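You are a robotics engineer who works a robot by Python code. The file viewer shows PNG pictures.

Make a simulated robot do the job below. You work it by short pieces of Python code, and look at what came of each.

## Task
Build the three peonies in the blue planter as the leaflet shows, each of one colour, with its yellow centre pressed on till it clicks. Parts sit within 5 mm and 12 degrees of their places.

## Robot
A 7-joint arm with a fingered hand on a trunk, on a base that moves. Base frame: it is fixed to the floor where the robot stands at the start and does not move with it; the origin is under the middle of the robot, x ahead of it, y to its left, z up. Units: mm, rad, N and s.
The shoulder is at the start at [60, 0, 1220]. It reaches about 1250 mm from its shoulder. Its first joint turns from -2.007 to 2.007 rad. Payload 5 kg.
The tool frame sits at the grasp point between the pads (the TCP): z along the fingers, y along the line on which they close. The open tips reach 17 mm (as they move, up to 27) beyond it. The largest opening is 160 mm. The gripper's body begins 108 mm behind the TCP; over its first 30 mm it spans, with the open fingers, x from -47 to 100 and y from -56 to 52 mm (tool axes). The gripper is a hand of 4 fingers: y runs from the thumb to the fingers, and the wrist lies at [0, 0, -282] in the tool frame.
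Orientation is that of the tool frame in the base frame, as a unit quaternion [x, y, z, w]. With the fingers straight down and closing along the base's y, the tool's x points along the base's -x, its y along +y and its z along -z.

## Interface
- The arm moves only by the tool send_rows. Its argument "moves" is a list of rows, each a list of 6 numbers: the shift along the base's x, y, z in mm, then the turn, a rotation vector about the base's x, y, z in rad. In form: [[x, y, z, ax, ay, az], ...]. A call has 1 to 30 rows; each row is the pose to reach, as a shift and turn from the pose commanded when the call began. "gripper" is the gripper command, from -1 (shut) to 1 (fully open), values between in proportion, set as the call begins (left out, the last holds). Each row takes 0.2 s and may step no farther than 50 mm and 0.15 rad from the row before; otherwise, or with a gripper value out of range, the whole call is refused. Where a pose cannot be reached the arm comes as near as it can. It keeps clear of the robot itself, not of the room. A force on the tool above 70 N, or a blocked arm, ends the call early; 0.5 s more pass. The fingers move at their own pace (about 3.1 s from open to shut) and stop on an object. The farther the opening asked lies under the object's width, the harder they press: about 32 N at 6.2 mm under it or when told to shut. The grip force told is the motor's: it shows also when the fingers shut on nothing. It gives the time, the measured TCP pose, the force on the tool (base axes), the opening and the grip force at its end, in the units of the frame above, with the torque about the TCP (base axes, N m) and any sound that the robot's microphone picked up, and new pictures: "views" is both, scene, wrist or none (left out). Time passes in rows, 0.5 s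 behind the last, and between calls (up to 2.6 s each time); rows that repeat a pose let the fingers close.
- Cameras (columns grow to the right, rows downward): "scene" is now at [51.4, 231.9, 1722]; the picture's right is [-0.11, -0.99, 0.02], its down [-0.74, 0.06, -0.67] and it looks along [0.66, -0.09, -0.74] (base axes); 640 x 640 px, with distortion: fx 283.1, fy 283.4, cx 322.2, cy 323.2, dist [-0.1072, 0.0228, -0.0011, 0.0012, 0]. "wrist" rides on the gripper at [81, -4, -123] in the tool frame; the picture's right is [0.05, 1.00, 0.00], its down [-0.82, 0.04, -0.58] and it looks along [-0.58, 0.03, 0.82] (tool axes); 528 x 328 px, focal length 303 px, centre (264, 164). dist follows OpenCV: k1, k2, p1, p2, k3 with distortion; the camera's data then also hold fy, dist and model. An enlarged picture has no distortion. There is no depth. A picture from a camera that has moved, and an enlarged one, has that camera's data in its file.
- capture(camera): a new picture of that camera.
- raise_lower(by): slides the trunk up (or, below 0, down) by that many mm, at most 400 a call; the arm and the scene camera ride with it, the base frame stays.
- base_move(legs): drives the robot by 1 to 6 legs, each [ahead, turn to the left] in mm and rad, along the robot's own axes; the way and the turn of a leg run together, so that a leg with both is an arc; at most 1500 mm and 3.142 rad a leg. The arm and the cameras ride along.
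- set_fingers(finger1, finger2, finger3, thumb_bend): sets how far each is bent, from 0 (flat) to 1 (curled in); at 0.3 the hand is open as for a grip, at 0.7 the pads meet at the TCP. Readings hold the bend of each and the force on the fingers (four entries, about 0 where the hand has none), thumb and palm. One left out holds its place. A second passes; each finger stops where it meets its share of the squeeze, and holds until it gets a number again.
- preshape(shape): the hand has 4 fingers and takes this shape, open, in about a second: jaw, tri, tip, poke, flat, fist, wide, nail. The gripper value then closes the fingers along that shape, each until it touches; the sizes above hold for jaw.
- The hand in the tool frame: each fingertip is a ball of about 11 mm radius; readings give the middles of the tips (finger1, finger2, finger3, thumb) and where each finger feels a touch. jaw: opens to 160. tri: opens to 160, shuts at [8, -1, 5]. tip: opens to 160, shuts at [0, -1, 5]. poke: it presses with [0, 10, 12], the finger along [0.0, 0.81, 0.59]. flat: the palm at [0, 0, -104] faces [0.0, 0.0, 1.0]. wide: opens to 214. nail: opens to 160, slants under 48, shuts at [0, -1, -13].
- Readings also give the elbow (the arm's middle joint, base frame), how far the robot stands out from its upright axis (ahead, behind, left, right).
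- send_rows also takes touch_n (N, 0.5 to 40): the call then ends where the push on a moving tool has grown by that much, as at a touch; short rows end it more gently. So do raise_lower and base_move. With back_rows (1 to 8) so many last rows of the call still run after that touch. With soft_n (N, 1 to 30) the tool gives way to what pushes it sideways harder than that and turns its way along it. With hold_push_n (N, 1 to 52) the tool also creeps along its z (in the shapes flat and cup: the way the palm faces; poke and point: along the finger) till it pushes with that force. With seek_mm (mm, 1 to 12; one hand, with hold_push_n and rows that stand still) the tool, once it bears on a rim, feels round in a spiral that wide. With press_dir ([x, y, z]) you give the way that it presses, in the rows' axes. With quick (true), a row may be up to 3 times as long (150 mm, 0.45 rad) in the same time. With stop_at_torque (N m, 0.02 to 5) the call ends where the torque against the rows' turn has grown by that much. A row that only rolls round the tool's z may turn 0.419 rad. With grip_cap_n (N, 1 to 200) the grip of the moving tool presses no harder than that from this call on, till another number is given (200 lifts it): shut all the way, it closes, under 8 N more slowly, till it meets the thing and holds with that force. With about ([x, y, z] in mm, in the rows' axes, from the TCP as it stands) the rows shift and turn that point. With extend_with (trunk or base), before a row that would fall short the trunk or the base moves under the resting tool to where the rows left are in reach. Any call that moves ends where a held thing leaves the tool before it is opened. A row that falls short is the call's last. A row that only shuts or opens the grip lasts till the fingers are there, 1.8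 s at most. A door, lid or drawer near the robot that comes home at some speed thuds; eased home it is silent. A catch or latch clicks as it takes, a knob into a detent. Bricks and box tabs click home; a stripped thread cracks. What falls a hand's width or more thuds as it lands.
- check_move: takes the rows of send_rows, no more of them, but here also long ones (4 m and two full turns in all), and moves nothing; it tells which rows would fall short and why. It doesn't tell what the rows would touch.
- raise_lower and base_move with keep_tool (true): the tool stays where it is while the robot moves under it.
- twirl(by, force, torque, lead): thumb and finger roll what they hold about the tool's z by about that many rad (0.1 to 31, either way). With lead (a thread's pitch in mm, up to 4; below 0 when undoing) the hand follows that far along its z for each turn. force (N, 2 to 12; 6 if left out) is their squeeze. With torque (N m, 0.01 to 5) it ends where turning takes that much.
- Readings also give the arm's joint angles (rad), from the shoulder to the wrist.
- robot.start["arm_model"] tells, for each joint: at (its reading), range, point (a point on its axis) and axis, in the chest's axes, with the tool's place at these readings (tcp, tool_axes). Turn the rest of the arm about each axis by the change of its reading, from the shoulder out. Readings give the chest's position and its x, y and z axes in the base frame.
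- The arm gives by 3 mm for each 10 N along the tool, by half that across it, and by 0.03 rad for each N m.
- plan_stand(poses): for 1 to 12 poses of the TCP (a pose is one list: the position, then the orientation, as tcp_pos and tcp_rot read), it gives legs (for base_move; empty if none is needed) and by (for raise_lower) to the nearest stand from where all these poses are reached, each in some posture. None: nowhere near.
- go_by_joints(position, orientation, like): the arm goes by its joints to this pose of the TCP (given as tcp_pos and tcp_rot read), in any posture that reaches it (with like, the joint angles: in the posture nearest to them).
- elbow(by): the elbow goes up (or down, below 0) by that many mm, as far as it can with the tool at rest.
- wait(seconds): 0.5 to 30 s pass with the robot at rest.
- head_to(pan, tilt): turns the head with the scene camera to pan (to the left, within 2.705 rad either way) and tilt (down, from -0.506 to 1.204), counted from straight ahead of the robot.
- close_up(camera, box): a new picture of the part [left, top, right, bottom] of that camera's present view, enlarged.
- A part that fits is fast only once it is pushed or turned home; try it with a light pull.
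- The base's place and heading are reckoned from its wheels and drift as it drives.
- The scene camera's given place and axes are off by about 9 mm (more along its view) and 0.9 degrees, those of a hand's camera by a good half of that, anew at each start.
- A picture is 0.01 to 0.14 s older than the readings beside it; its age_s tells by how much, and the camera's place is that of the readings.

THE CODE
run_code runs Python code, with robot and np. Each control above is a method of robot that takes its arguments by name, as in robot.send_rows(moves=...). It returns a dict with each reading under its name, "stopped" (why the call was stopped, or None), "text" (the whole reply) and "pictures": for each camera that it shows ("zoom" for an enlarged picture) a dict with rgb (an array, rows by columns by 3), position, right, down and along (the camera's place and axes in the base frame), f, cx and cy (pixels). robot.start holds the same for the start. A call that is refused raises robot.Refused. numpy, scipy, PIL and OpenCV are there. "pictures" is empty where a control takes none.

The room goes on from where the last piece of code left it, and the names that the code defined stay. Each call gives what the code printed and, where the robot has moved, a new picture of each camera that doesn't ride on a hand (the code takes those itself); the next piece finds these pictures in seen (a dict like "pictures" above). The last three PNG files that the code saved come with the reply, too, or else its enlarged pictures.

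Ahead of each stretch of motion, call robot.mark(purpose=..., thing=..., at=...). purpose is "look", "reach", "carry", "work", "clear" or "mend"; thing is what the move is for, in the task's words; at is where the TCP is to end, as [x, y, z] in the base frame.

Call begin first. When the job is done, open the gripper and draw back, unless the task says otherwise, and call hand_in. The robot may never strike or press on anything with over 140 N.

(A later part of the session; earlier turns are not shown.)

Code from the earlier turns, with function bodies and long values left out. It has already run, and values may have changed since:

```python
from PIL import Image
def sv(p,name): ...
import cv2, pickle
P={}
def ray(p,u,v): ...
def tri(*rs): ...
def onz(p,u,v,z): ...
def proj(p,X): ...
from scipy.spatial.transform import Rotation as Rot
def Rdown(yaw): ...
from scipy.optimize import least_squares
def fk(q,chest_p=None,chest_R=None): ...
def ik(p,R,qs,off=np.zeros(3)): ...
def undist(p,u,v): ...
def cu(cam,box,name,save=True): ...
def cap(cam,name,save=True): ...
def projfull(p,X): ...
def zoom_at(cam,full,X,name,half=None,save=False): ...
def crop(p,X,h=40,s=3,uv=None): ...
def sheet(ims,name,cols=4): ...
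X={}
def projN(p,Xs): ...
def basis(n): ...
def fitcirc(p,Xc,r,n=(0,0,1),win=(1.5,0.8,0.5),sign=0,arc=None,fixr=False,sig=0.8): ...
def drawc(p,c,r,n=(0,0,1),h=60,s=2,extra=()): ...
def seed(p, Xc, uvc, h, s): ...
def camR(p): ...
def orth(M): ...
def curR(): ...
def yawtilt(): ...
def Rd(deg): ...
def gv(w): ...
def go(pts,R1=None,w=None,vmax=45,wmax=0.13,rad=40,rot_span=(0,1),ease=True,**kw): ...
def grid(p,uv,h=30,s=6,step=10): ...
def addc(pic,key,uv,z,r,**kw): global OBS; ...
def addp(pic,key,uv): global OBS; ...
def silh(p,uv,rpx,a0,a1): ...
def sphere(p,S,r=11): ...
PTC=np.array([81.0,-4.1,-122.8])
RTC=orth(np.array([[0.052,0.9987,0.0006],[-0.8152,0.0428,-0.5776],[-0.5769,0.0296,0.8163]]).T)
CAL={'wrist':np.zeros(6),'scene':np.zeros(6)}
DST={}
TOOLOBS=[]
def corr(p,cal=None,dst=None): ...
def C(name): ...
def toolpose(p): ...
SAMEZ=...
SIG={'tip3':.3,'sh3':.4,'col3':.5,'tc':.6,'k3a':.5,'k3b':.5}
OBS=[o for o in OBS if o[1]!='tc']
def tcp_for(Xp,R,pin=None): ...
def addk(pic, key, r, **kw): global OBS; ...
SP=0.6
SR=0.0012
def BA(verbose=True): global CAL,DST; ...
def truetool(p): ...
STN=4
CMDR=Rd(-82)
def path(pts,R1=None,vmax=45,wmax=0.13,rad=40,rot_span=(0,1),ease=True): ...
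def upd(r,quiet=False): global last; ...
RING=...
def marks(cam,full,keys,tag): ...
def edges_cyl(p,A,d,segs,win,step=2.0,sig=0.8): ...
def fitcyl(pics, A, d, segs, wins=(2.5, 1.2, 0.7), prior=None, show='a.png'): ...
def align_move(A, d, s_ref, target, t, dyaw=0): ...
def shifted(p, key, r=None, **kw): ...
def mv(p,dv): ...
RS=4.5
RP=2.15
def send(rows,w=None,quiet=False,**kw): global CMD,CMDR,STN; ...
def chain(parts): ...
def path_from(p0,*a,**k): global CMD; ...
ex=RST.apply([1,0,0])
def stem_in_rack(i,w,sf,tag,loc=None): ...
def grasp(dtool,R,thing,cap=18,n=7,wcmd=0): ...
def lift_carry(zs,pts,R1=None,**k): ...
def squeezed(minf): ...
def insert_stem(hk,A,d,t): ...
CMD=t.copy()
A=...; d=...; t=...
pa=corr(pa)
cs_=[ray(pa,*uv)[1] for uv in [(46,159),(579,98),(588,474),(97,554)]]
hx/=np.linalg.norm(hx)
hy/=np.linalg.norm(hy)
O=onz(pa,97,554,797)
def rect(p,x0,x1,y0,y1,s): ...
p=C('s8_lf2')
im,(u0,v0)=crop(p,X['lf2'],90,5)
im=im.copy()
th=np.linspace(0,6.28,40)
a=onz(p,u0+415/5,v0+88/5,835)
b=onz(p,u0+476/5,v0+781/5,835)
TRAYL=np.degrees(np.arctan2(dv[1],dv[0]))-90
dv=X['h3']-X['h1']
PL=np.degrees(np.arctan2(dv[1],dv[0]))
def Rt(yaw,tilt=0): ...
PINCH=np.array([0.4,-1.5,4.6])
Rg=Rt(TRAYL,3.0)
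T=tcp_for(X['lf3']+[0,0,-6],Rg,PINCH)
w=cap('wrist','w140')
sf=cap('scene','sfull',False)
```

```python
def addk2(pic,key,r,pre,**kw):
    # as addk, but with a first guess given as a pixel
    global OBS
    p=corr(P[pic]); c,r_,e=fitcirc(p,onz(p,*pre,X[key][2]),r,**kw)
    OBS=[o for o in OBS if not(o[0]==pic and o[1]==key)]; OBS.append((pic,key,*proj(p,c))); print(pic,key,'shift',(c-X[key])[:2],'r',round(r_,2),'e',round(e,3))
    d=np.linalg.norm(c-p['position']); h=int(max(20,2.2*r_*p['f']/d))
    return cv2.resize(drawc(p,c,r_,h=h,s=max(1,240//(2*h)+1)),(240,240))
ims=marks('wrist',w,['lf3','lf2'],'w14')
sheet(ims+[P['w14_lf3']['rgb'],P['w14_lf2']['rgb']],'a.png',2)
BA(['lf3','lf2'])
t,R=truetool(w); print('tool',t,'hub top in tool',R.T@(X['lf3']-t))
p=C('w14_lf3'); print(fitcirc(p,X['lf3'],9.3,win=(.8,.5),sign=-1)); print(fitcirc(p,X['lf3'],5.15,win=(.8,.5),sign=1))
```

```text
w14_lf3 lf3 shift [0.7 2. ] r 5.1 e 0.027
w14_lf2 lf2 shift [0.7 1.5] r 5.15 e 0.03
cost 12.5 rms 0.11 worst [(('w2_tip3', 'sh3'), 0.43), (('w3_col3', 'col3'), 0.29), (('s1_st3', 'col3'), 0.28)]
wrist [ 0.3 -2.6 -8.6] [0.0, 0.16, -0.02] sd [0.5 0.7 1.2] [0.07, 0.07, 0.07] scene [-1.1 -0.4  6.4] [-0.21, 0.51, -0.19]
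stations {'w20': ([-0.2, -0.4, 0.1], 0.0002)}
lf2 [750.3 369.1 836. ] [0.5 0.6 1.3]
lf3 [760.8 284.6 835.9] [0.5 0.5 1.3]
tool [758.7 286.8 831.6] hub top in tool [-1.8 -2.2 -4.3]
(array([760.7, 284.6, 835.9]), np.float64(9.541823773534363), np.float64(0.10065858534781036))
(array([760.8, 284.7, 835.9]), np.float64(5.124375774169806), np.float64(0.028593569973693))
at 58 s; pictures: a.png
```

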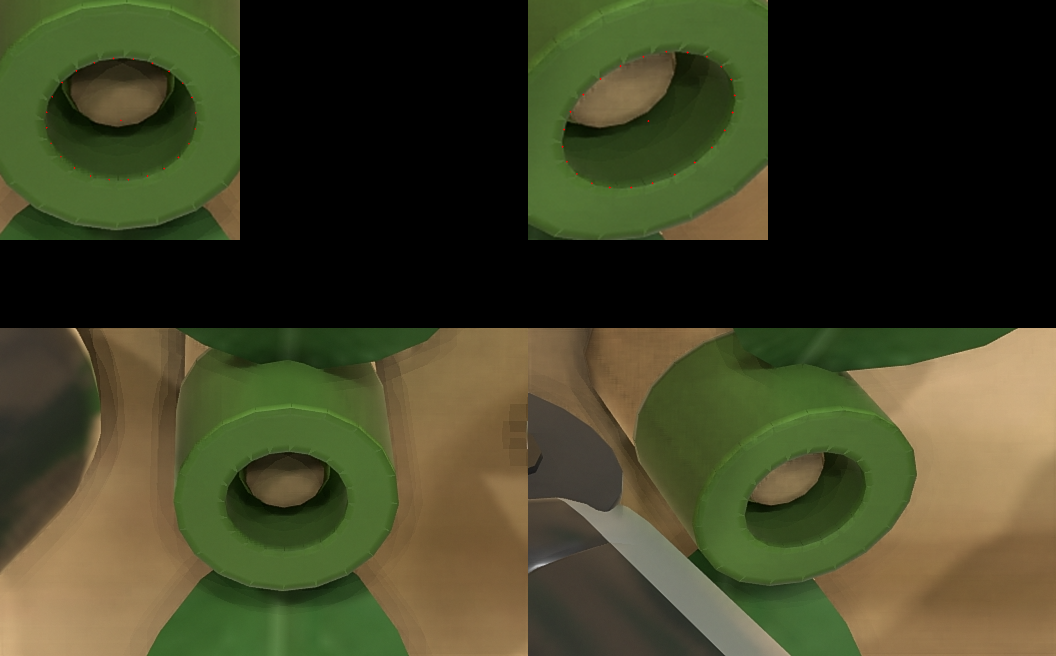

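```python
def BA(verbose=True):
    global CAL,DST
    keys=sorted({o[1] for o in OBS}); sts=sorted({(P[o[0]]['cam'],P[o[0]]['st']) for o in OBS})
    x0=np.r_[CAL['wrist'],CAL['scene'],np.concatenate([DST.get(s,np.zeros(6)) for s in sts]),np.concatenate([X[k] for k in keys])]
    for o in OBS: corr(P[o[0]])
    oi=np.array([keys.index(o[1]) for o in OBS]); si=np.array([sts.index((P[o[0]]['cam'],P[o[0]]['st'])) for o in OBS]); ci=np.array([int(P[o[0]]['cam']=='scene') for o in OBS])
    R0=np.array([P[o[0]]['_R'] for o in OBS]); p0=np.array([P[o[0]]['position'] for o in OBS])
    dc=np.array([[(o[2]-P[o[0]]['cx'])/P[o[0]]['f'],(o[3]-P[o[0]]['cy'])/P[o[0]]['f'],1] for o in OBS]); dc/=np.linalg.norm(dc,axis=1)[:,None]
    sg=np.array([max(SIG.get(o[1],0),.25 if P[o[0]]['cam']=='scene' else .12) for o in OBS])
    gs=[[keys.index(k) for k in g if k in keys] for g in SAMEZ]
    def errs(x):
        cal=x[:12].reshape(2,6); d=x[12:12+6*len(sts)].reshape(-1,6); Y=x[12+6*len(sts):].reshape(-1,3)
        pos=p0+np.einsum('nij,nj->ni',R0,cal[ci,:3])+d[si,:3]
        R=Rot.from_rotvec(d[:,3:]).as_matrix()[si]@R0@Rot.from_rotvec(cal[:,3:]).as_matrix()[ci]
        D=np.einsum('nij,nj->ni',R,dc); return np.cross(Y[oi]-pos,D),cal,d,Y
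    def f(x):
        E,cal,d,Y=errs(x); r=[(E/sg[:,None]).ravel(),cal[0,:3]/[3,3,8],cal[0,3:]/.006,cal[1,:3]/[6,6,12],cal[1,3:]/.01,(d[:,:3]/SP).ravel(),(d[:,3:]/SR).ravel()]
        for g in gs:
            if len(g)>1: z=Y[g,2]; r.append((z-z.mean())/.25)
        for nm,t,u,v,s_ in TOOLOBS:
            p=P[nm]; dd=np.array([(u-p['cx'])/p['f'],(v-p['cy'])/p['f'],1]); dd/=np.linalg.norm(dd)
            r.append(np.cross(t-PTC-RTC@cal[0,:3],RTC@Rot.from_rotvec(cal[0,3:]).apply(dd))/s_)
        return np.concatenate(r)
    xs=np.r_[np.tile([1,1,1,.002,.002,.002],2+len(sts)),np.ones(3*len(keys))]
    s=least_squares(f,x0,x_scale=xs,loss='soft_l1',f_scale=2,max_nfev=15)
    E,cal,d,Y=errs(s.x); CAL={'wrist':cal[0],'scene':cal[1]}; DST.update({k:d[i] for i,k in enumerate(sts)})
    for i,k in enumerate(keys): X[k]=Y[i].copy()
    cov=np.linalg.pinv(s.jac.T@s.jac); sd=np.sqrt(np.diag(cov))
    e=np.linalg.norm(E,axis=1)
    print('cost',round(s.cost,1),'rms',np.sqrt((e**2).mean()).round(2),'worst',[(OBS[i][:2],e[i].round(2).item()) for i in np.argsort(-e)[:2]],'wrist',cal[0,:3],np.degrees(cal[0,3:]).round(2).tolist(),'sd',sd[:3],'scene',cal[1,:3])
    print('stations',{k[0][0]+str(k[1]):(d[i,:3].round(1).tolist(),np.linalg.norm(d[i,3:]).round(4).item()) for i,k in enumerate(sts) if k[1]>STN-2})
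    if verbose:
        for i,k in enumerate(keys):
            if verbose is True or k in verbose: print(k,Y[i],sd[12+6*len(sts)+3*i:][:3])
BA(['lf3','lf2','h1','h2','h3','cx3','pinkL'])
t,R=truetool(w); print('tool',t,'hub top in tool',R.T@(X['lf3']-t))
def overlay(p,rings,name=None,s=2):
    im=cv2.resize(p['rgb'],None,fx=s,fy=s,interpolation=cv2.INTER_CUBIC); th=np.linspace(0,6.283,60)
    for c,rr,*n in rings:
        a,b,_=basis(n[0] if n else (0,0,1))
        for q in projN(p,np.array(c)+rr*(np.cos(th)[:,None]*a+np.sin(th)[:,None]*b)): cv2.circle(im,(int((q[0]+.5)*s),int((q[1]+.5)*s)),1,(255,0,0),-1)
    if name: Image.fromarray(im).save(name)
    return im
overlay(C('w14_lf2'),[(X['lf2'],9.5),(X['lf2']-[0,0,16],9.5)],'a.png');
```

```text
cost 9.6 rms 0.11 worst [(('w2_tip3', 'sh3'), 0.43), (('w3_col3', 'col3'), 0.28)] wrist [ 0.3 -2.4 -9.1] [-0.0, 0.16, -0.02] sd [0.5 0.7 1.3] scene [-1.2 -0.7  6. ]
stations {'w20': ([-0.2, -0.4, 0.1], 0.0001)}
cx3 [666.5 273.1 829.6] [0.5 0.6 1.3]
h1 [674.3 112.7 868.4] [0.5 0.5 1.4]
h2 [700.1   0.6 868.5] [0.5 0.5 1.4]
h3 [ 726.  -111.5  868.5] [0.5 0.5 1.4]
lf2 [750.3 369.2 836.5] [0.5 0.6 1.4]
lf3 [760.8 284.7 836.3] [0.5 0.5 1.3]
pinkL [ 726.9 -420.3  829.8] [0.8 0.8 1.5]
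tool [758.7 286.9 831.6] hub top in tool [-1.7 -2.2 -4.8]
at 58 s; pictures: a.png
```

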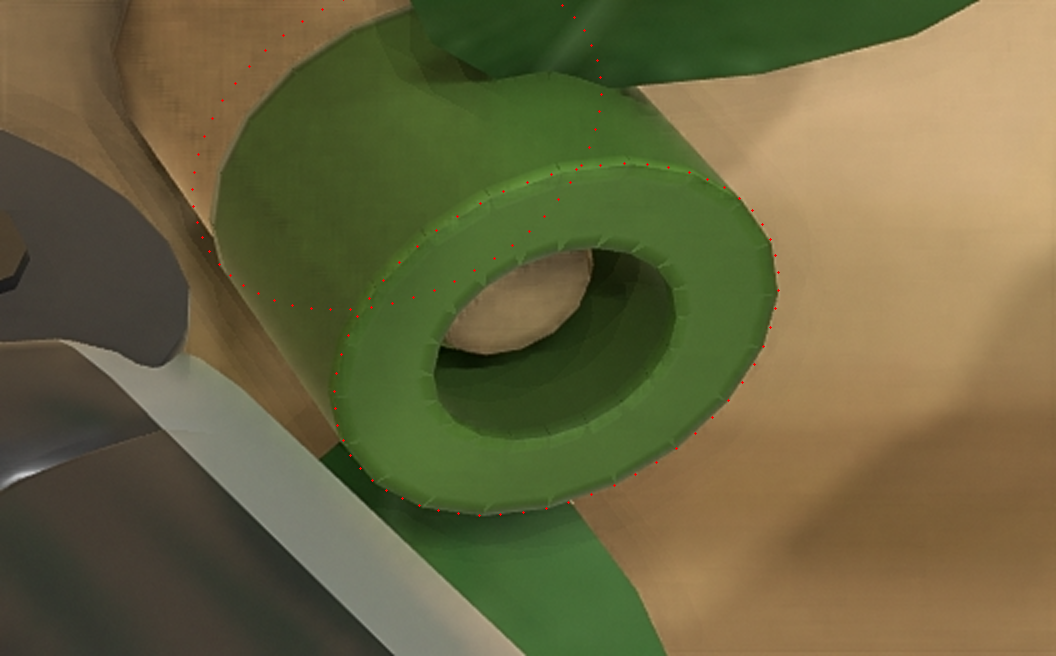

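```python
CMD=t.copy()
def to_pinch(Xp,t,R,pin=None):
    return R.T@(np.array(Xp,float)-t)-(PINCH if pin is None else pin)
grasp(to_pinch(X['lf3']-[0,0,6.5],t,R),R,'leaves',cap=14,n=6)
if squeezed(10):
    w=cap('wrist','w150',False); zoom_at('wrist',corr(w),X['lf3'],'w15_hub',save=True)
    Rp=Rt(PL+25,3.0)
    T=tcp_for(X['h1']+[0,0,151.5+12+7.5],Rp,PINCH)
    robot.mark(purpose='carry',thing='leaves',at=T.tolist())
    lift_carry((4,12,24),[[CMD[0],CMD[1],940],[CMD[0]-20,CMD[1]-40,1060],[T[0],T[1],1060],T],Rp,rad=[60,50,14],rot_span=(0.05,0.85))
    w=cap('wrist','w160'); sf=cap('scene','sfull',False); print(toolpose(w)[0])
    zoom_at('scene',corr(sf),X['h1']+[0,0,110],'s160',save=True)
```

```text
t 59.5 p [760.7, 285.4, 835.1] yaw/tilt [6.9, -0.5, 2.6] F [-0.4, -0.2, 0.4] w 16.0 gf 14.4 ff [0.1, 12.2, 0.1, 0.1, 12.4, 0.0] stop None ['mean force: [-0.11, -0.1, 0.33]', 'touch: [-, [1.1, 10.9, 4.9], -, [0.8, -9.1, 4.0]]']
   cmd [761.1 286.  834.5] read-cmd [-0.4 -0.6  0.6]
t 62.9 p [677.1, 111.7, 1047.2] yaw/tilt [-52.0, 2.2, 1.6] F [0.4, -0.8, 0.3] w 15.9 gf 13.8 ff [0.0, 12.1, 0.0, 0.1, 12.2, 0.0] stop None ['touch: [-, [0.4, 9.8, 4.6], -, [0.6, -8.9, 4.1]]']
   cmd [ 675.5  113.1 1044.1] read-cmd [ 1.6 -1.4  3.1]
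[ 676.7  111.4 1046.5]
at 63 s; pictures: scene, w15_hub.png, w160.png, s160.png
```

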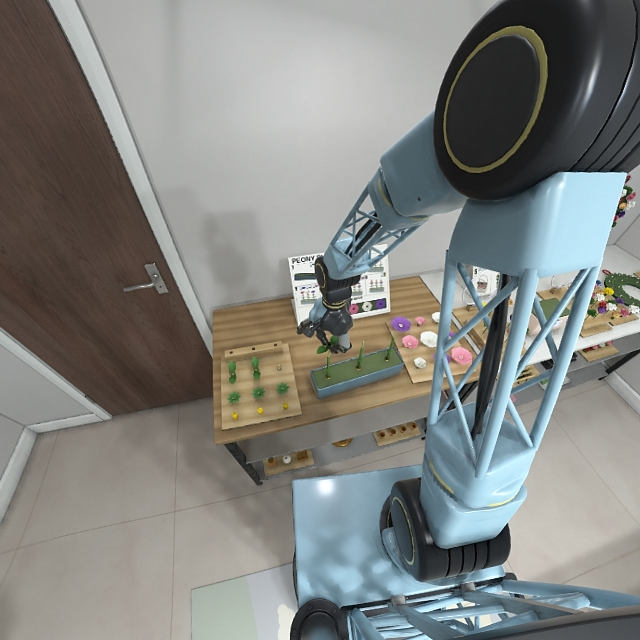

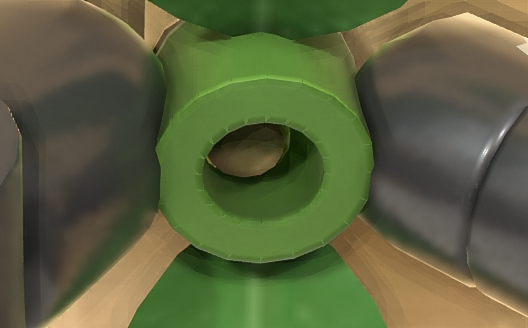

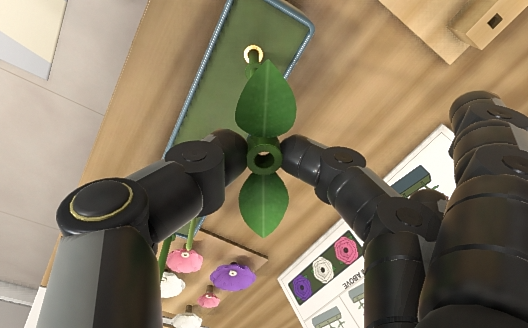

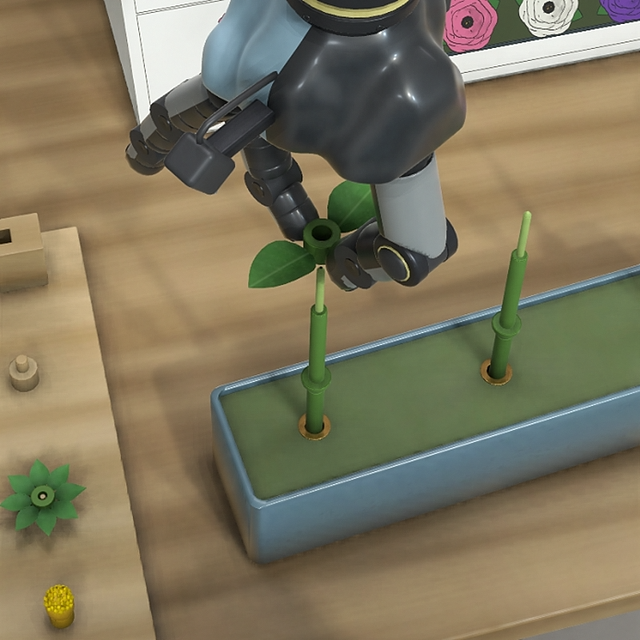

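```python
W=corr(w);S=corr(sf); t,R=truetool(w)
hub0=t+R@(PINCH+[0,0,-6.5])
a=corr(zoom_at('wrist',W,hub0,'w16_hub')); b=corr(zoom_at('wrist',W,X['h1'],'w16_h1')); s=C('s160')
s2=corr(zoom_at('scene',S,X['h3']+[0,0,80],'s161'))
dw=shifted(b,'h1'); ds=shifted(s,'h1'); shifted(s,'h2'); shifted(s2,'h3')
a=mv(a,dw); s=mv(s,ds)
def tri_ring(pics,c,r,wins=((2,1,.5),(2,1,.7)),n=(0,0,1),sign=1):
    rs=[];
    for p,wi in zip(pics,wins):
        cc,r_,e=fitcirc(p,c,r,n=n,sign=sign,win=wi); rs.append(ray(p,*proj(p,cc))); print('   ring',cc,round(r_,2),round(e,3))
    x,e=tri(*rs); print('   tri',x,np.round(e,2)); return x
hub=tri_ring([a,s],hub0,5.12); print('hub in tool',R.T@(hub-t-dw))
ims=[]
for k,p in (('h1',s),('h2',s),('h3',mv(s2,ds))):
    ims.append(grid(p,proj(p,X[k]+[0,0,151.5]),h=15,s=12,step=5)); print(k,proj(p,X[k]+[0,0,151.5]),proj(p,X[k]+[0,0,114.5]),proj(p,X[k]+[0,0,49.5]))
for k,p in (('h1',s),('h2',s),('h3',mv(s2,ds))):
    ims.append(grid(p,proj(p,X[k]+[0,0,49.5]),h=15,s=12,step=5))
    fitcyl([p],X[k],[0,0,1],[[(8,40,RS),(62,110,RS),(122,146,RP)]],prior=lambda a,dd,k=k:np.r_[(a[0]-X[k][0])*3,dd[0]*300],show=None)
sheet(ims,'a.png',3); Image.fromarray(a['rgb']).save('b.png')
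```

```text
h1 shift [ 0.1 -0.1] r 9.45 e 0.055
   h1 shift [-0.2  0.1] r 9.38 e 0.126
   h2 shift [-0.1  0.1] r 9.43 e 0.093
   h3 shift [-0.2  0.2] r 9.47 e 0.142
   ring [ 676.8  112.7 1048.3] 5.12 0.054
   ring [ 677.2  113.1 1048.3] 5.1 0.077
   tri [ 676.2  113.3 1049.5] [0.1 0.1]
hub in tool [ 1.6  1.  -2.9]
h1 [321.4 270.7] [319.4 312.1] [316.2 379. ]
h2 [526.4 214. ] [518.3 256. ] [505.1 323.9]
h3 [337.8 238.1] [324.4 279.8] [302.7 347.5]
axis [674.3 113.1 868.4] tilt deg [0.0, 0.03] dr 0.05 med 0.111 n [97]
axis [700.1  -0.  868.5] tilt deg [0.0, 0.09] dr 0.02 med 0.103 n [98]
axis [ 726.  -111.4  868.5] tilt deg [0.0, -0.05] dr 0.03 med 0.146 n [102]
at 63 s; pictures: a.png, b.png
```

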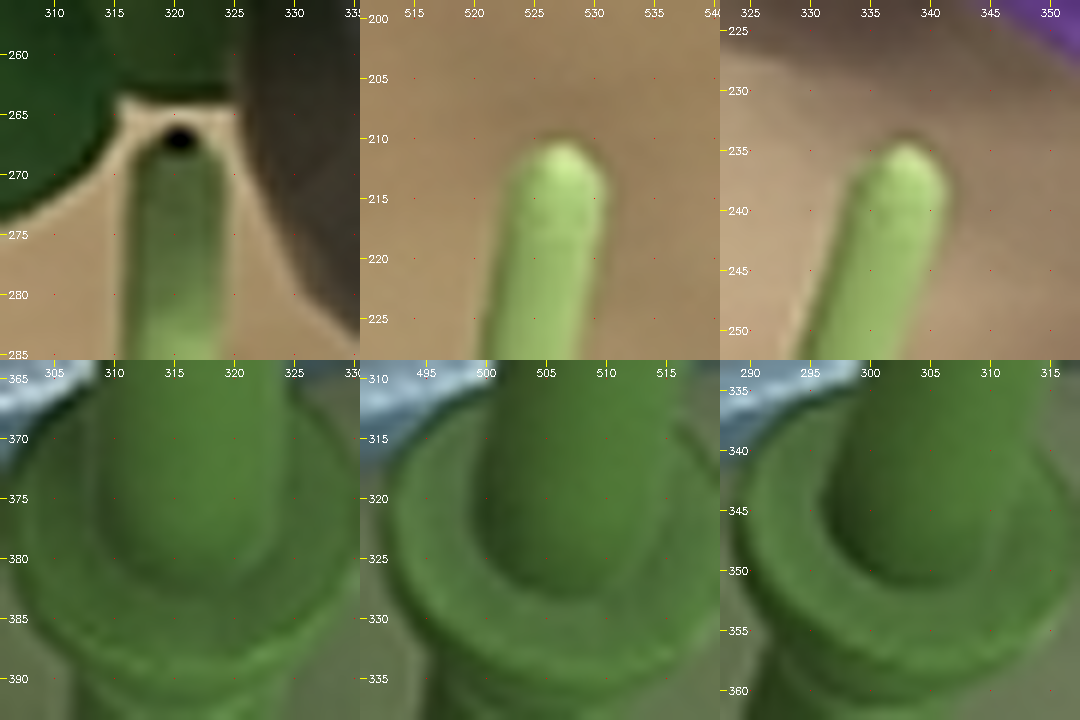

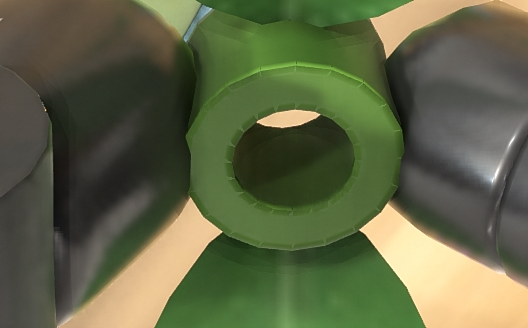

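```python
AX={'h1':np.array([674.3,113.0]),'h2':np.array([700.1,0.3]),'h3':np.array([726.0,-111.4])}
ZT,ZS,ZC=1022.8,985.8,920.7
off=AX['h1']-hub[:2]; hb=hub[2]-14
dz=ZS+3-hb
robot.mark(purpose='carry',thing='leaves',at=(CMD+[*off,dz]).tolist())
send([[*off,z,0,0,0] for z in [-3,-8,-13,-18,-23,-28,-33,-38,-43,dz]],touch_n=3)
w=cap('wrist','w170'); sf=cap('scene','sfull',False); print(toolpose(w)[0])
W=corr(w);S=corr(sf); t,R=truetool(w)
hub0=np.r_[AX['h1'],hub[2]+dz]
a=corr(zoom_at('wrist',W,hub0+[0,0,8],'w17_hub',save=True)); b=corr(zoom_at('wrist',W,X['h1'],'w17_h1')); s=corr(zoom_at('scene',S,X['h1']+[0,0,100],'s170',save=True))
```

```text
t 65.3 p [675.7, 111.4, 998.7] yaw/tilt [-52.0, 2.2, 1.6] F [0.7, -0.5, 0.2] w 15.9 gf 13.8 ff [0.0, 11.9, 0.0, 0.1, 12.2, 0.1] stop None ['touch: [-, [1.0, 10.1, 4.5], -, [0.7, -9.7, 4.6]]']
   cmd [673.6 112.8 997.4] read-cmd [ 2.1 -1.4  1.3]
[674.3 111.5 998.6]
at 65 s; pictures: scene, w170.png, w17_hub.png, s170.png
```

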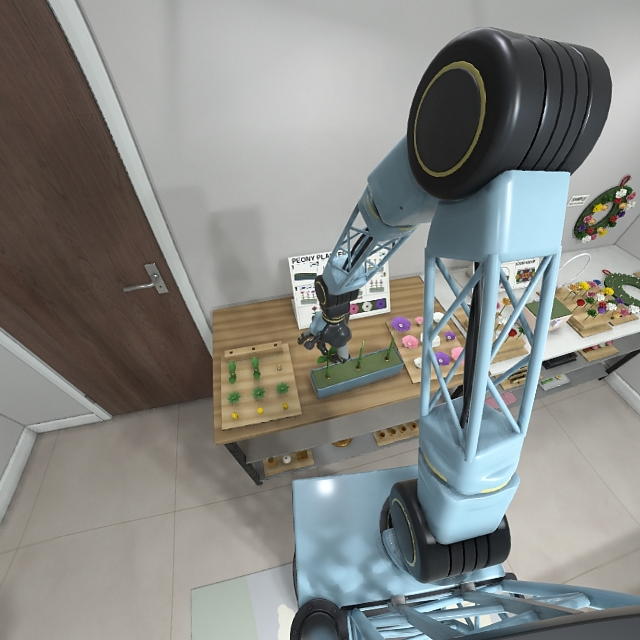

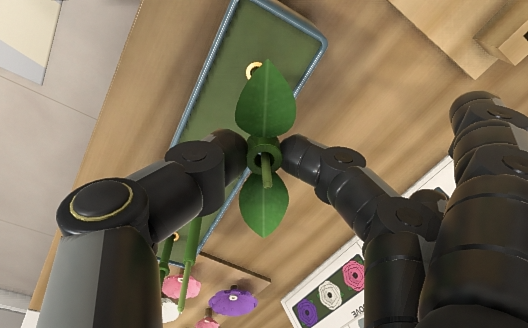

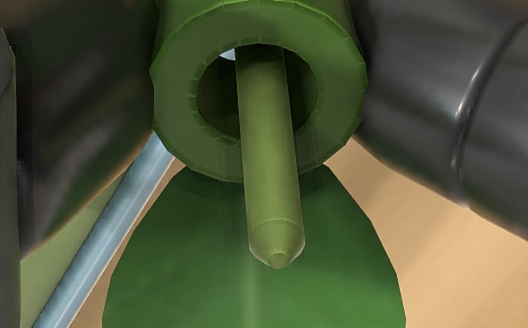

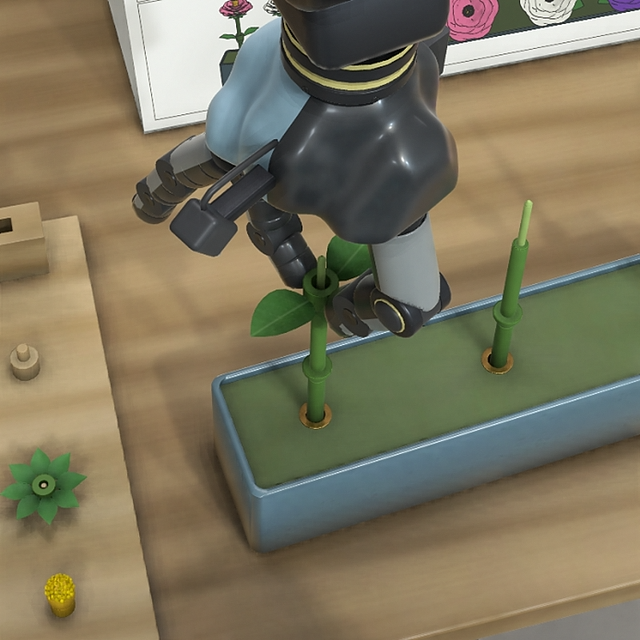

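```python
ds=shifted(s,'h1'); s_=mv(s,ds)
tip=np.r_[AX['h1'],ZT]; dw=tip-onz(a,278,259,ZT); print('dw',dw); shifted(b,'h1')
hub2=tri_ring([mv(a,dw),s_],hub0,5.12); print('hub-axis',hub2[:2]-AX['h1'],hub2[2],'in tool',R.T@(hub2-t-dw))
```

```text
h1 shift [-0.2  0. ] r 9.42 e 0.086
dw [-0.2 -0.4  0. ]
   h1 shift [0.2 0.2] r 9.48 e 0.047
   ring [ 673.1  113.5 1002.8] 5.06 0.031
   ring [ 672.7  113.4 1002.8] 5.16 0.056
   tri [ 673.3  113.3 1002.1] [0.1 0.1]
hub-axis [-1.   0.3] 1002.1424322223486 in tool [ 2.1  0.9 -3.5]
at 65 s; pictures: none, as the robot has not moved
```

```python
off=np.array([0.85,-0.25]); dz=ZC-(hub2[2]-14)
robot.mark(purpose='carry',thing='leaves',at=(CMD+[*off,dz]).tolist())
z0=CMD[2]
send([[*off,z,0,0,0] for z in [-1.5,-4,-7,-11,-16,-21,-26,-31,-36,-41,-46,-51,-56,-61,dz+2.5,dz,dz-2]],touch_n=4)
print(z0-CMD[2],dz)
w=cap('wrist','w180'); sf=cap('scene','sfull',False); print(toolpose(w)[0])
s=corr(zoom_at('scene',corr(sf),X['h1']+[0,0,100],'s180',save=True))
```

```text
t 69.5 p [676.2, 111.9, 932.1] yaw/tilt [-52.0, 2.2, 1.6] F [-0.2, 0.0, 2.6] w 15.0 gf 14.0 ff [0.0, 12.8, 0.1, 0.0, 13.1, 0.1] stop stopped in row 17: the force on the tool changed by as much as was asked; the commanded pose now lies on the row's line, as far along as the tool got ['touch: [-, [1.6, 10.1, 5.3], -, [1.8, -9.2, 3.7]]', "stopped in row 17: the force on the tool changed by as much as was asked; the commanded pose now lies on the row's line, as far along as the tool got"]
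   cmd [674.5 112.6 932.1] read-cmd [ 1.7 -0.7  0. ]
65.29513327162772 -67.44243222234854
[676.1 110.6 931.4]
at 70 s; pictures: scene, w180.png, s180.png
```

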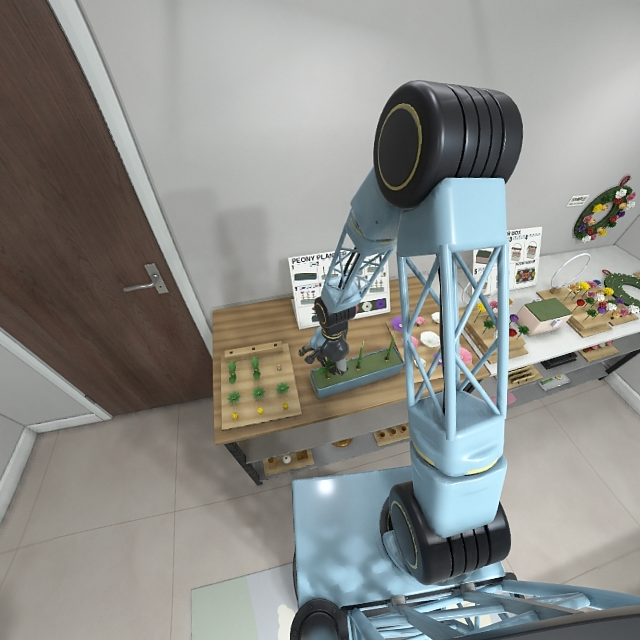

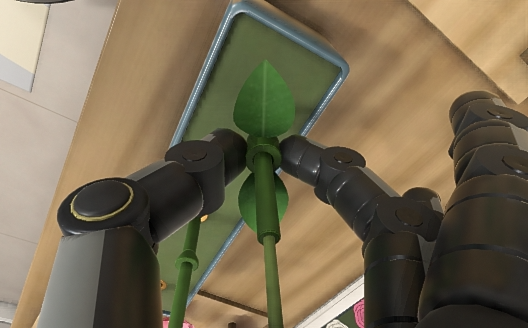

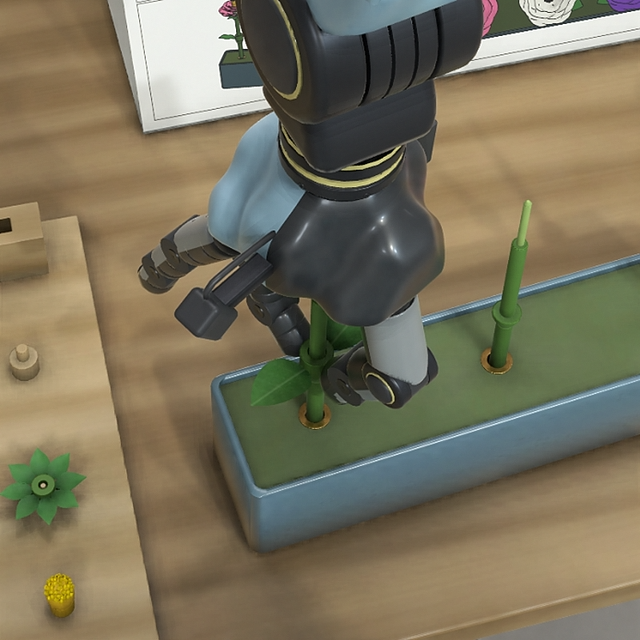

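```python
PINCH=np.array([0.4,-0.5,4.6])
def release(thing,w_):
    robot.mark(purpose='clear',thing=thing,at=CMD.tolist()); send([[0]*6],w=w_)
def localize(keys,tag,r_=None):
    # shift of the wrist camera that puts the landmark rings where they are known
    W=corr(w); dws=[]
    for k in keys:
        p=corr(zoom_at('wrist',W,X[k],tag+'_'+k)); dws.append(shifted(p,k,win=(3,2,1,.5)))
    t,R=truetool(w); t=t+dws[0]; print('tool',t,'-cmd',t-CMD); return t,R
release('leaves',38)
tx=CMDR.apply([1,0,0]);tx[2]=0
Rg=Rt(TRAYL,3.0)
T=tcp_for(X['lf2']+[0,0,-6.5],Rg,PINCH)
robot.mark(purpose='reach',thing='leaves',at=T.tolist())
go([CMD+[0,0,45],CMD+[0,0,45]+80*tx,T+[0,0,90],T],Rg,rad=[20,40,50],vmax=38,rot_span=(0.25,0.8))
w=cap('wrist','w190'); sf=cap('scene','sfull',False)
t,R=localize(['lf2','lf1'],'w19'); print(to_pinch(X['lf2']-[0,0,6.5],t,R))
s=corr(zoom_at('scene',corr(sf),X['h1']+[0,0,100],'s190',save=True))
```

```text
t 71.2 p [676.3, 112.0, 931.7] yaw/tilt [-52.0, 2.2, 1.6] F [0.4, -0.5, 0.0] w 39.1 gf 0.1 ff [0.1, 0.0, 0.0, 0.0, 0.0, 0.0] stop None ['mean force: [0.03, -0.1, 0.99]']
   cmd [674.5 112.6 932.1] read-cmd [ 1.8 -0.6 -0.4]
t 75.2 p [751.5, 368.3, 832.5] yaw/tilt [7.3, -0.6, 2.9] F [-0.1, 0.7, -1.5] w 39.1 gf 0.1 ff [0.0, 0.1, 0.0, 0.1, 0.0, 0.1] stop None []
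   cmd [750.6 369.5 834.6] read-cmd [ 0.9 -1.2 -2.1]
   lf2 shift [ 0.7 -0.8] r 5.17 e 0.025
   lf1 shift [0.4 1.3] r 5.2 e 0.024
tool [751.4 369.2 832.1] -cmd [ 0.8 -0.3 -2.5]
[ 0.7  0.5 -2.5]
at 75 s; pictures: scene, w190.png, s190.png
```

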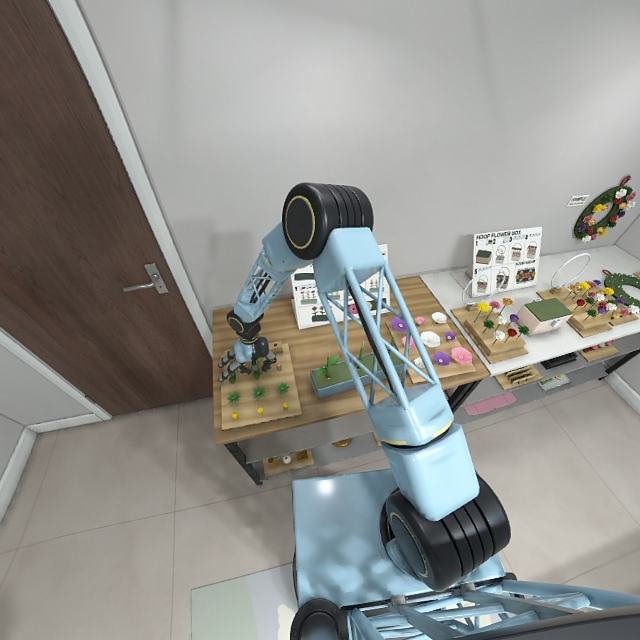

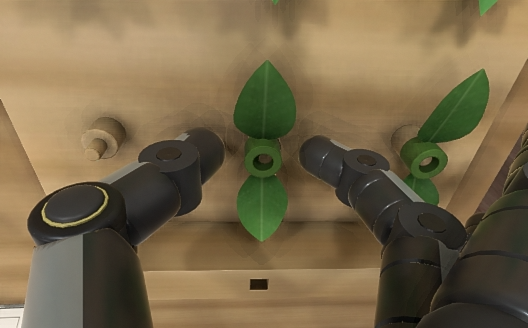

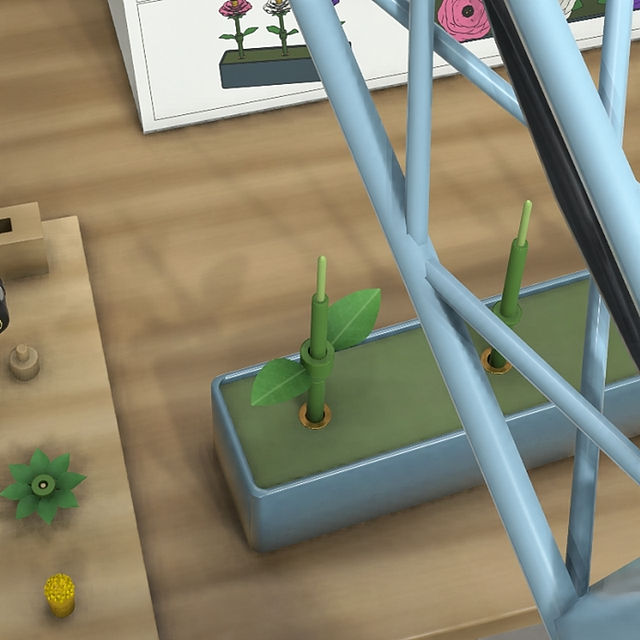

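```python
RR={'h':9.42,'l':5.12,'c':2.75,'p':2.75,'w':2.75}
def locate(cam,full,keys,tag,keep=False):
    # station offset from landmark rings (centres and sizes)
    F=corr(full); obs=[]
    for k in keys:
        nm=tag+'_'+k; p=corr(zoom_at(cam,F,X[k],nm)); r0,kw=RING[k[0]]; kw=dict(kw); kw['win']=(3,2,1,.6) if k[0] in 'hl' else (2.2,1.6,1,.6)
        c,r_,e=fitcirc(p,X[k],r0,**kw); ok=abs(r_/RR[k[0]]-1)<(.06 if cam=='wrist' else .12) and e<(.1 if cam=='wrist' else .25)
        print('  ',k,(c-X[k])[:2],round(r_,2),round(e,3),'' if ok else 'DROPPED')
        if ok:
            obs.append((k,c-p['position'],r_,e))
            if keep: OBS.append((nm,k,*proj(p,c)))
    pos=F['position']
    def f(x):
        Rr=Rot.from_rotvec(x[3:]); r=[x[:3]/(1.0 if cam=='wrist' else .5),x[3:]/.0012]
        for k,v,r_,e in obs:
            u=X[k]-pos-x[:3]; vv=Rr.apply(v); r.append(np.cross(u,vv/np.linalg.norm(vv))/.3)
            if cam=='wrist': r.append([(np.linalg.norm(u)/np.linalg.norm(v)*r_-RR[k[0]])/.05])
        return np.concatenate(r)
    s=least_squares(f,np.zeros(6),x_scale=[1,1,1,.001,.001,.001])
    DST[(cam,full['st'])]=DST.get((cam,full['st']),np.zeros(6))+s.x; print('  ',cam,'station',s.x[:3],round(s.cost,1))
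    if cam=='wrist':
        t,R=truetool(full); print('   tool',t,'-cmd',t-CMD); return t,R
t,R=locate('wrist',w,['lf2','lf1'],'w19',keep=True)
def hub_from_wrist(tag,r,c0,zt,t,R,**kw):
    p=corr(zoom_at('wrist',corr(w),c0,tag)); c,r_,e=fitcirc(p,c0,r,sign=1,**kw); return c,r_
dtl=to_pinch(X['lf2']-[0,0,6.5],t,R); print(dtl)
CMD=t.copy(); grasp(dtl,R,'leaves',cap=14,n=6)
HUBT=np.array([1.6,0.9,-2.6])
def leaf_carry(hk,yaw):
    global w,sf
    Rp=Rt(yaw,3.0)
    T=tcp_for([*AX[hk],ZT+12+14],Rp,HUBT)
    robot.mark(purpose='carry',thing='leaves',at=T.tolist())
    lift_carry((4,12,24),[[CMD[0],CMD[1],940],[CMD[0]-10,CMD[1]-60,1068],[T[0],T[1],1068],T],Rp,rad=[60,60,20],rot_span=(0.05,0.85))
    w=cap('wrist','w200'); sf=cap('scene','sfull',False)
    zoom_at('scene',corr(sf),X[hk]+[0,0,110],'s200',save=True)
if squeezed(10): leaf_carry('h2',PL-25)
```

```text
lf2 [ 0.7 -0.8] 5.17 0.026 
   lf1 [0.4 1.3] 5.2 0.029 
   wrist station [ 0.6  0.7 -1.7] 4.0
   tool [752.8 369.1 830.3] -cmd [ 2.1 -0.4 -4.2]
[ 2.   0.9 -4.2]
t 76.9 p [748.6, 368.6, 837.4] yaw/tilt [7.3, -0.5, 2.9] F [-0.7, 0.3, 0.9] w 16.8 gf 13.3 ff [0.0, 10.0, 0.0, 0.0, 9.7, 0.0] stop None ['mean force: [-0.04, 0.14, 0.22]', 'touch: [-, [-3.2, 9.6, 5.3], -, [-2.9, -8.5, 3.6]]']
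   cmd [750.7 369.5 834.6] read-cmd [-2.1 -0.9  2.8]
t 82.0 p [698.9, -0.8, 1051.1] yaw/tilt [-101.9, 2.5, -0.8] F [0.0, 0.7, 0.4] w 15.5 gf 6.4 ff [0.0, 4.6, 0.0, 0.0, 4.5, 0.0] stop None ['touch: [-, [-3.7, 10.4, 4.7], -, [-3.7, -7.8, 4.2]]']
   cmd [ 699.    -1.1 1046.2] read-cmd [-0.1  0.3  4.9]
at 82 s; pictures: scene, w200.png, s200.png
```

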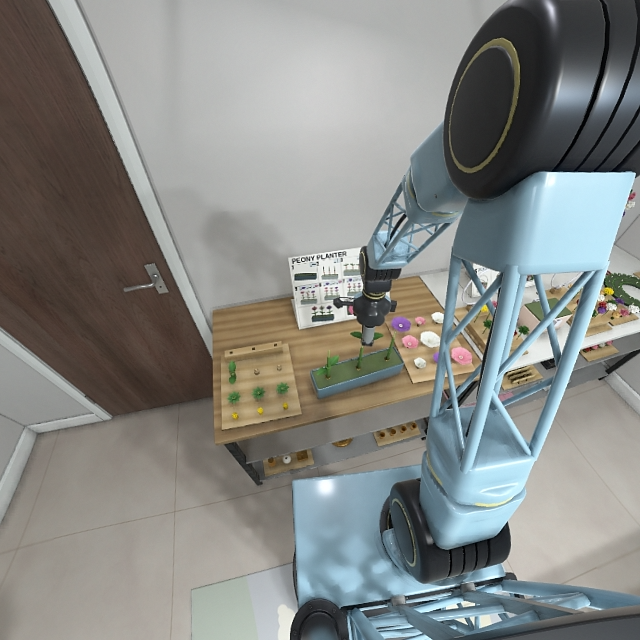

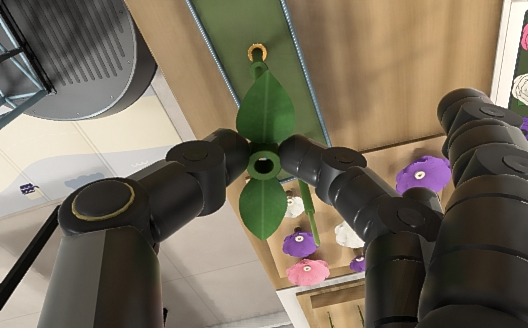

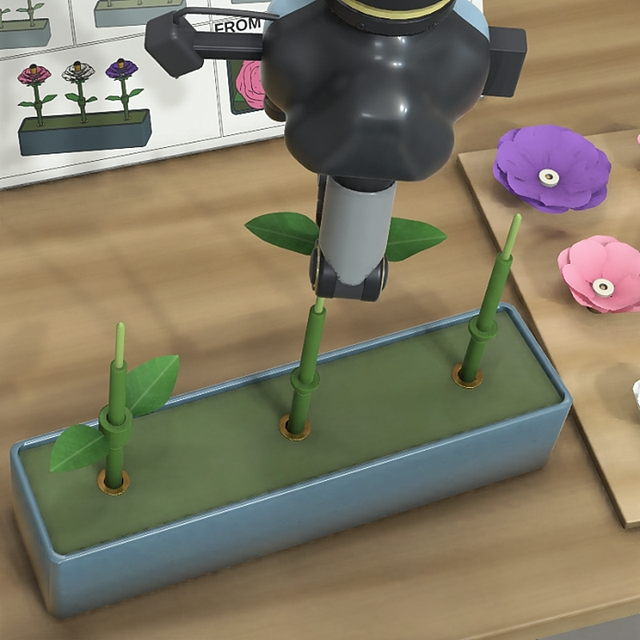

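```python
t,R=locate('wrist',w,['h2','purL'],'w20x'); locate('scene',sf,['h1','h2','h3'],'s20x')
W=corr(w); s=C('s200')
hub0=t+R@np.array([-3,1,-2.5])
a=corr(zoom_at('wrist',W,hub0,'w20_hub'))
n1=corr(cu('wrist',[219,35,307,90],'w20_t1',False)); n2=corr(cu('wrist',[219,205,307,260],'w20_t2',False))
c,r_,e=fitcirc(a,hub0,5.12,sign=1,win=(3,2,1,.5)); cc=a['position']+(c-a['position'])*5.12/r_; print(c,r_,e,'by size',cc,R.T@(cc-t))
sheet([a['rgb'],n1['rgb'],n2['rgb'],np.hstack([grid(s,(245,225),h=16,s=8,step=5),grid(s,(447,237),h=16,s=8,step=5)])],'a.png',2)
```

```text
h2 [1.5 0.4] 9.41 0.018 
   purL [ 1.8 -0.1] 2.75 0.039 
   wrist station [-1.2 -0.4 -0.2] 1.3
   tool [ 697.    -1.4 1049.3] -cmd [-2.  -0.3  3.1]
   h1 [0.  0.1] 9.37 0.126 
   h2 [-0.1  0. ] 9.49 0.133 
   h3 [0.1 0.1] 9.52 0.186 
   scene station [-0. -0.  0.] 0.1
[ 697.3   -3.7 1051.8] 5.069324888032835 0.021494765238961655 by size [ 697.2   -4.6 1050.6] [-3.1  1.  -1.2]
at 82 s; pictures: a.png
```

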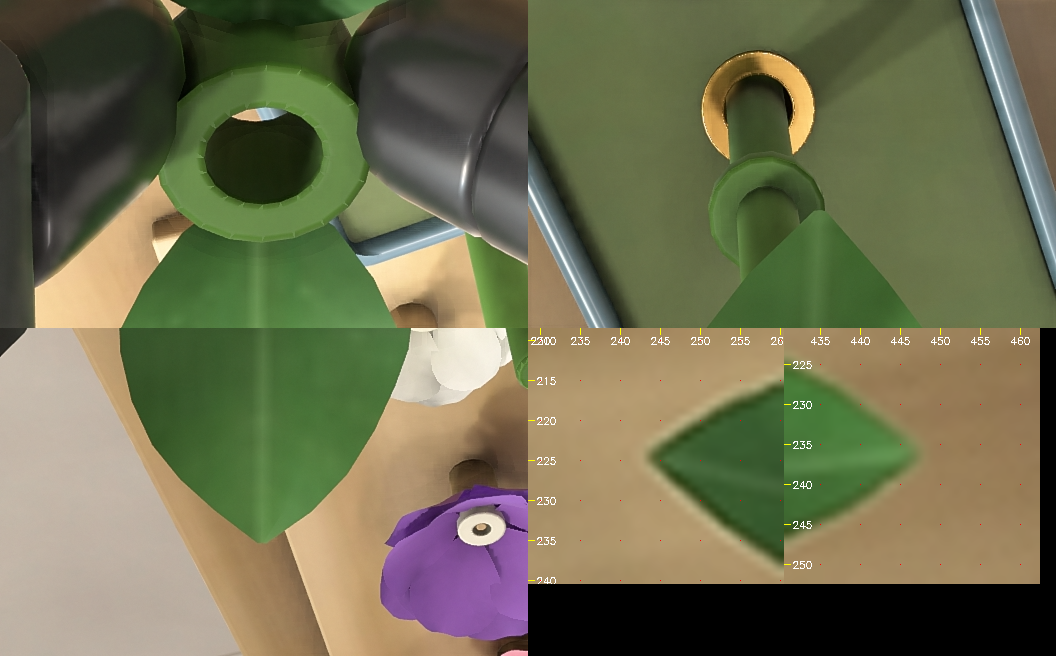

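```python
t1,e1=tri(ray(n1,292,209),ray(s,243.8,224.5)); t2,e2=tri(ray(n2,262,216),ray(s,447.5,236.2))
print(t1,e1,t2,e2); m=(t1+t2)/2; v=t2-t1; print('mid',m,'len',np.linalg.norm(v),'slope',np.degrees(np.arcsin(v[2]/np.linalg.norm(v))),'heading',np.degrees(np.arctan2(v[1],v[0]))-PL)
nrm=np.cross(np.cross(v,[0,0,1.]),v); nrm/=np.linalg.norm(nrm)
c,r_,e=fitcirc(a,c,5.12,n=nrm,sign=1,win=(1,.5))
hub,e=tri(ray(a,*proj(a,c)),(m,nrm)); print(hub,e,R.T@(hub-t),'off axis',hub[:2]-AX['h2'])
```

```text
[ 706.5   46.  1055.2] [np.float64(0.10179572751341404), np.float64(0.10179572751340336)] [ 688.1  -56.3 1055.9] [np.float64(0.0158632500725762), np.float64(0.01586325007253231)]
mid [ 697.3   -5.2 1055.5] len 103.98666826945629 slope 0.39176411271456624 heading -23.20784747641089
[ 697.2   -5.2 1049.8] [np.float64(0.03473093439282617), np.float64(0.0347309343927838)] [-3.7  1.1 -0.5] off axis [-2.9 -5.5]
at 82 s; pictures: none, as the robot has not moved
```

```python
def thread(hk,hub,t,hbh,zend,thing,dyaw=0,touch=3,first=3):
    Rr=Rot.from_euler('z',np.radians(dyaw)); rv=Rr.as_rotvec()
    new=t+Rr.apply(hub-t); off=AX[hk]-new[:2]; dz=zend-(hub[2]-hbh)
    robot.mark(purpose='carry',thing=thing,at=(CMD+[*off,dz]).tolist())
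    zs=[-first]; 
    while zs[-1]-5>dz+1: zs.append(zs[-1]-5)
    rows=([[*(off*.55),-first/2,*(rv*.55)]] if np.linalg.norm(off)>3 else [])+[[*off,z,*rv] for z in zs+[dz]]
    z0=CMD[2]; send(rows,touch_n=touch); return CMD[2]-z0
dz=thread('h2',hub,t,14,ZS+3,'leaves',dyaw=-1.8)
w=cap('wrist','w210',False); sf=cap('scene','sfull',False); print(toolpose(w)[0])
W=corr(w);S=corr(sf); t,R=truetool(w)
hub0=np.r_[AX['h2'],hub[2]+dz]
a=corr(zoom_at('wrist',W,hub0+[0,0,8],'w21_hub',save=True)); s=corr(zoom_at('scene',S,X['h2']+[0,0,100],'s210',save=True))
print(proj(a,np.r_[AX['h2'],ZT]))
```

```text
t 84.6 p [701.0, 3.8, 1003.8] yaw/tilt [-103.7, 2.5, -1.0] F [-0.4, 0.1, 0.0] w 15.5 gf 6.5 ff [0.0, 4.5, 0.1, 0.0, 4.5, 0.0] stop None ['touch: [-, [-3.8, 9.6, 5.0], -, [-3.7, -8.3, 3.9]]']
   cmd [702.    4.4 999.2] read-cmd [-1.  -0.6  4.6]
[ 700.2    3.5 1002.6]
[271.9 257.7]
at 85 s; pictures: scene, w21_hub.png, s210.png
```

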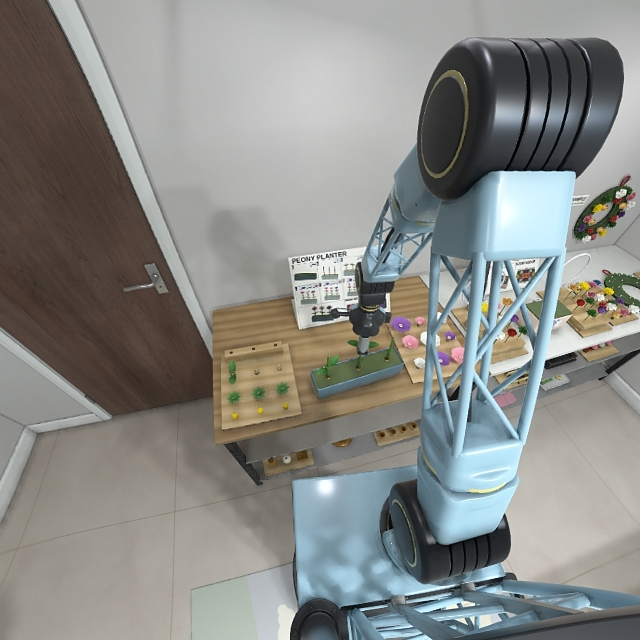

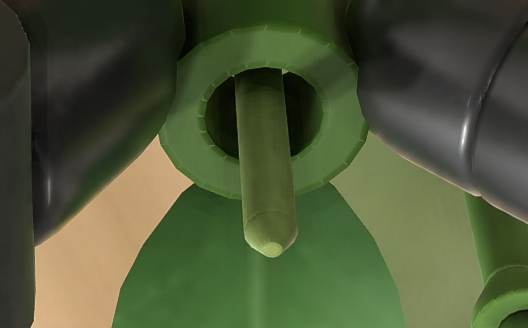

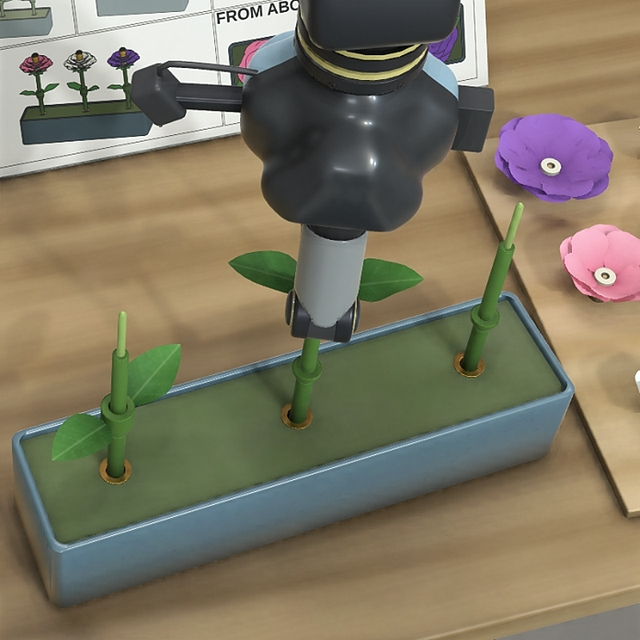

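```python
def pin_offset(hk,a,tipuv,hub_tool,t,R,r=5.12):
    tip=np.r_[AX[hk],ZT]; dw=tip-onz(a,*tipuv,ZT); h=t+dw+R@hub_tool
    c,r_,e=fitcirc(mv(a,dw),h,r,sign=1,win=(1,.5)); print('dw',dw,'hub',h,'seen',c,round(r_,2),'off',AX[hk]-c[:2]); return c
hub2=pin_offset('h2',a,(273,249),np.array([-3.7,1.1,-0.5]),t,R)
def slide_leaf(hk,hub2):
    off=AX[hk]-hub2[:2]; dz=ZC-(hub2[2]-14)
    robot.mark(purpose='carry',thing='leaves',at=(CMD+[*off,dz]).tolist())
    z0=CMD[2]
    send([[*off,z,0,0,0] for z in [-1.5,-4,-7,-11,-16,-21,-26,-31,-36,-41,-46,-51,-56,-61,dz+2.5,dz,dz-2]],touch_n=3)
    print(z0-CMD[2],dz)
slide_leaf('h2',hub2)
w=cap('wrist','w220'); sf=cap('scene','sfull',False); print(toolpose(w)[0])
s=corr(zoom_at('scene',corr(sf),X['h2']+[0,0,100],'s220',save=True))
```

```text
dw [-0.3 -0.9  0. ] hub [ 700.1   -1.2 1003.2] seen [ 700.    -1.2 1003.2] 5.15 off [0.1 1.5]
t 88.9 p [699.8, 5.6, 933.4] yaw/tilt [-103.7, 2.5, -1.0] F [-0.1, 0.7, 0.9] w 15.4 gf 8.5 ff [0.1, 6.5, 0.1, 0.0, 6.4, 0.0] stop stopped in row 17: the force on the tool changed by as much as was asked; the commanded pose now lies on the row's line, as far along as the tool got ['touch: [-, [-2.9, 9.6, 4.8], -, [-4.2, -7.9, 4.0]]', "stopped in row 17: the force on the tool changed by as much as was asked; the commanded pose now lies on the row's line, as far along as the tool got"]
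   cmd [702.1   5.9 933.4] read-cmd [-2.3 -0.3  0. ]
65.7527905353353 -68.51962022179782
[699.6   5.6 931.9]
at 89 s; pictures: scene, w220.png, s220.png
```

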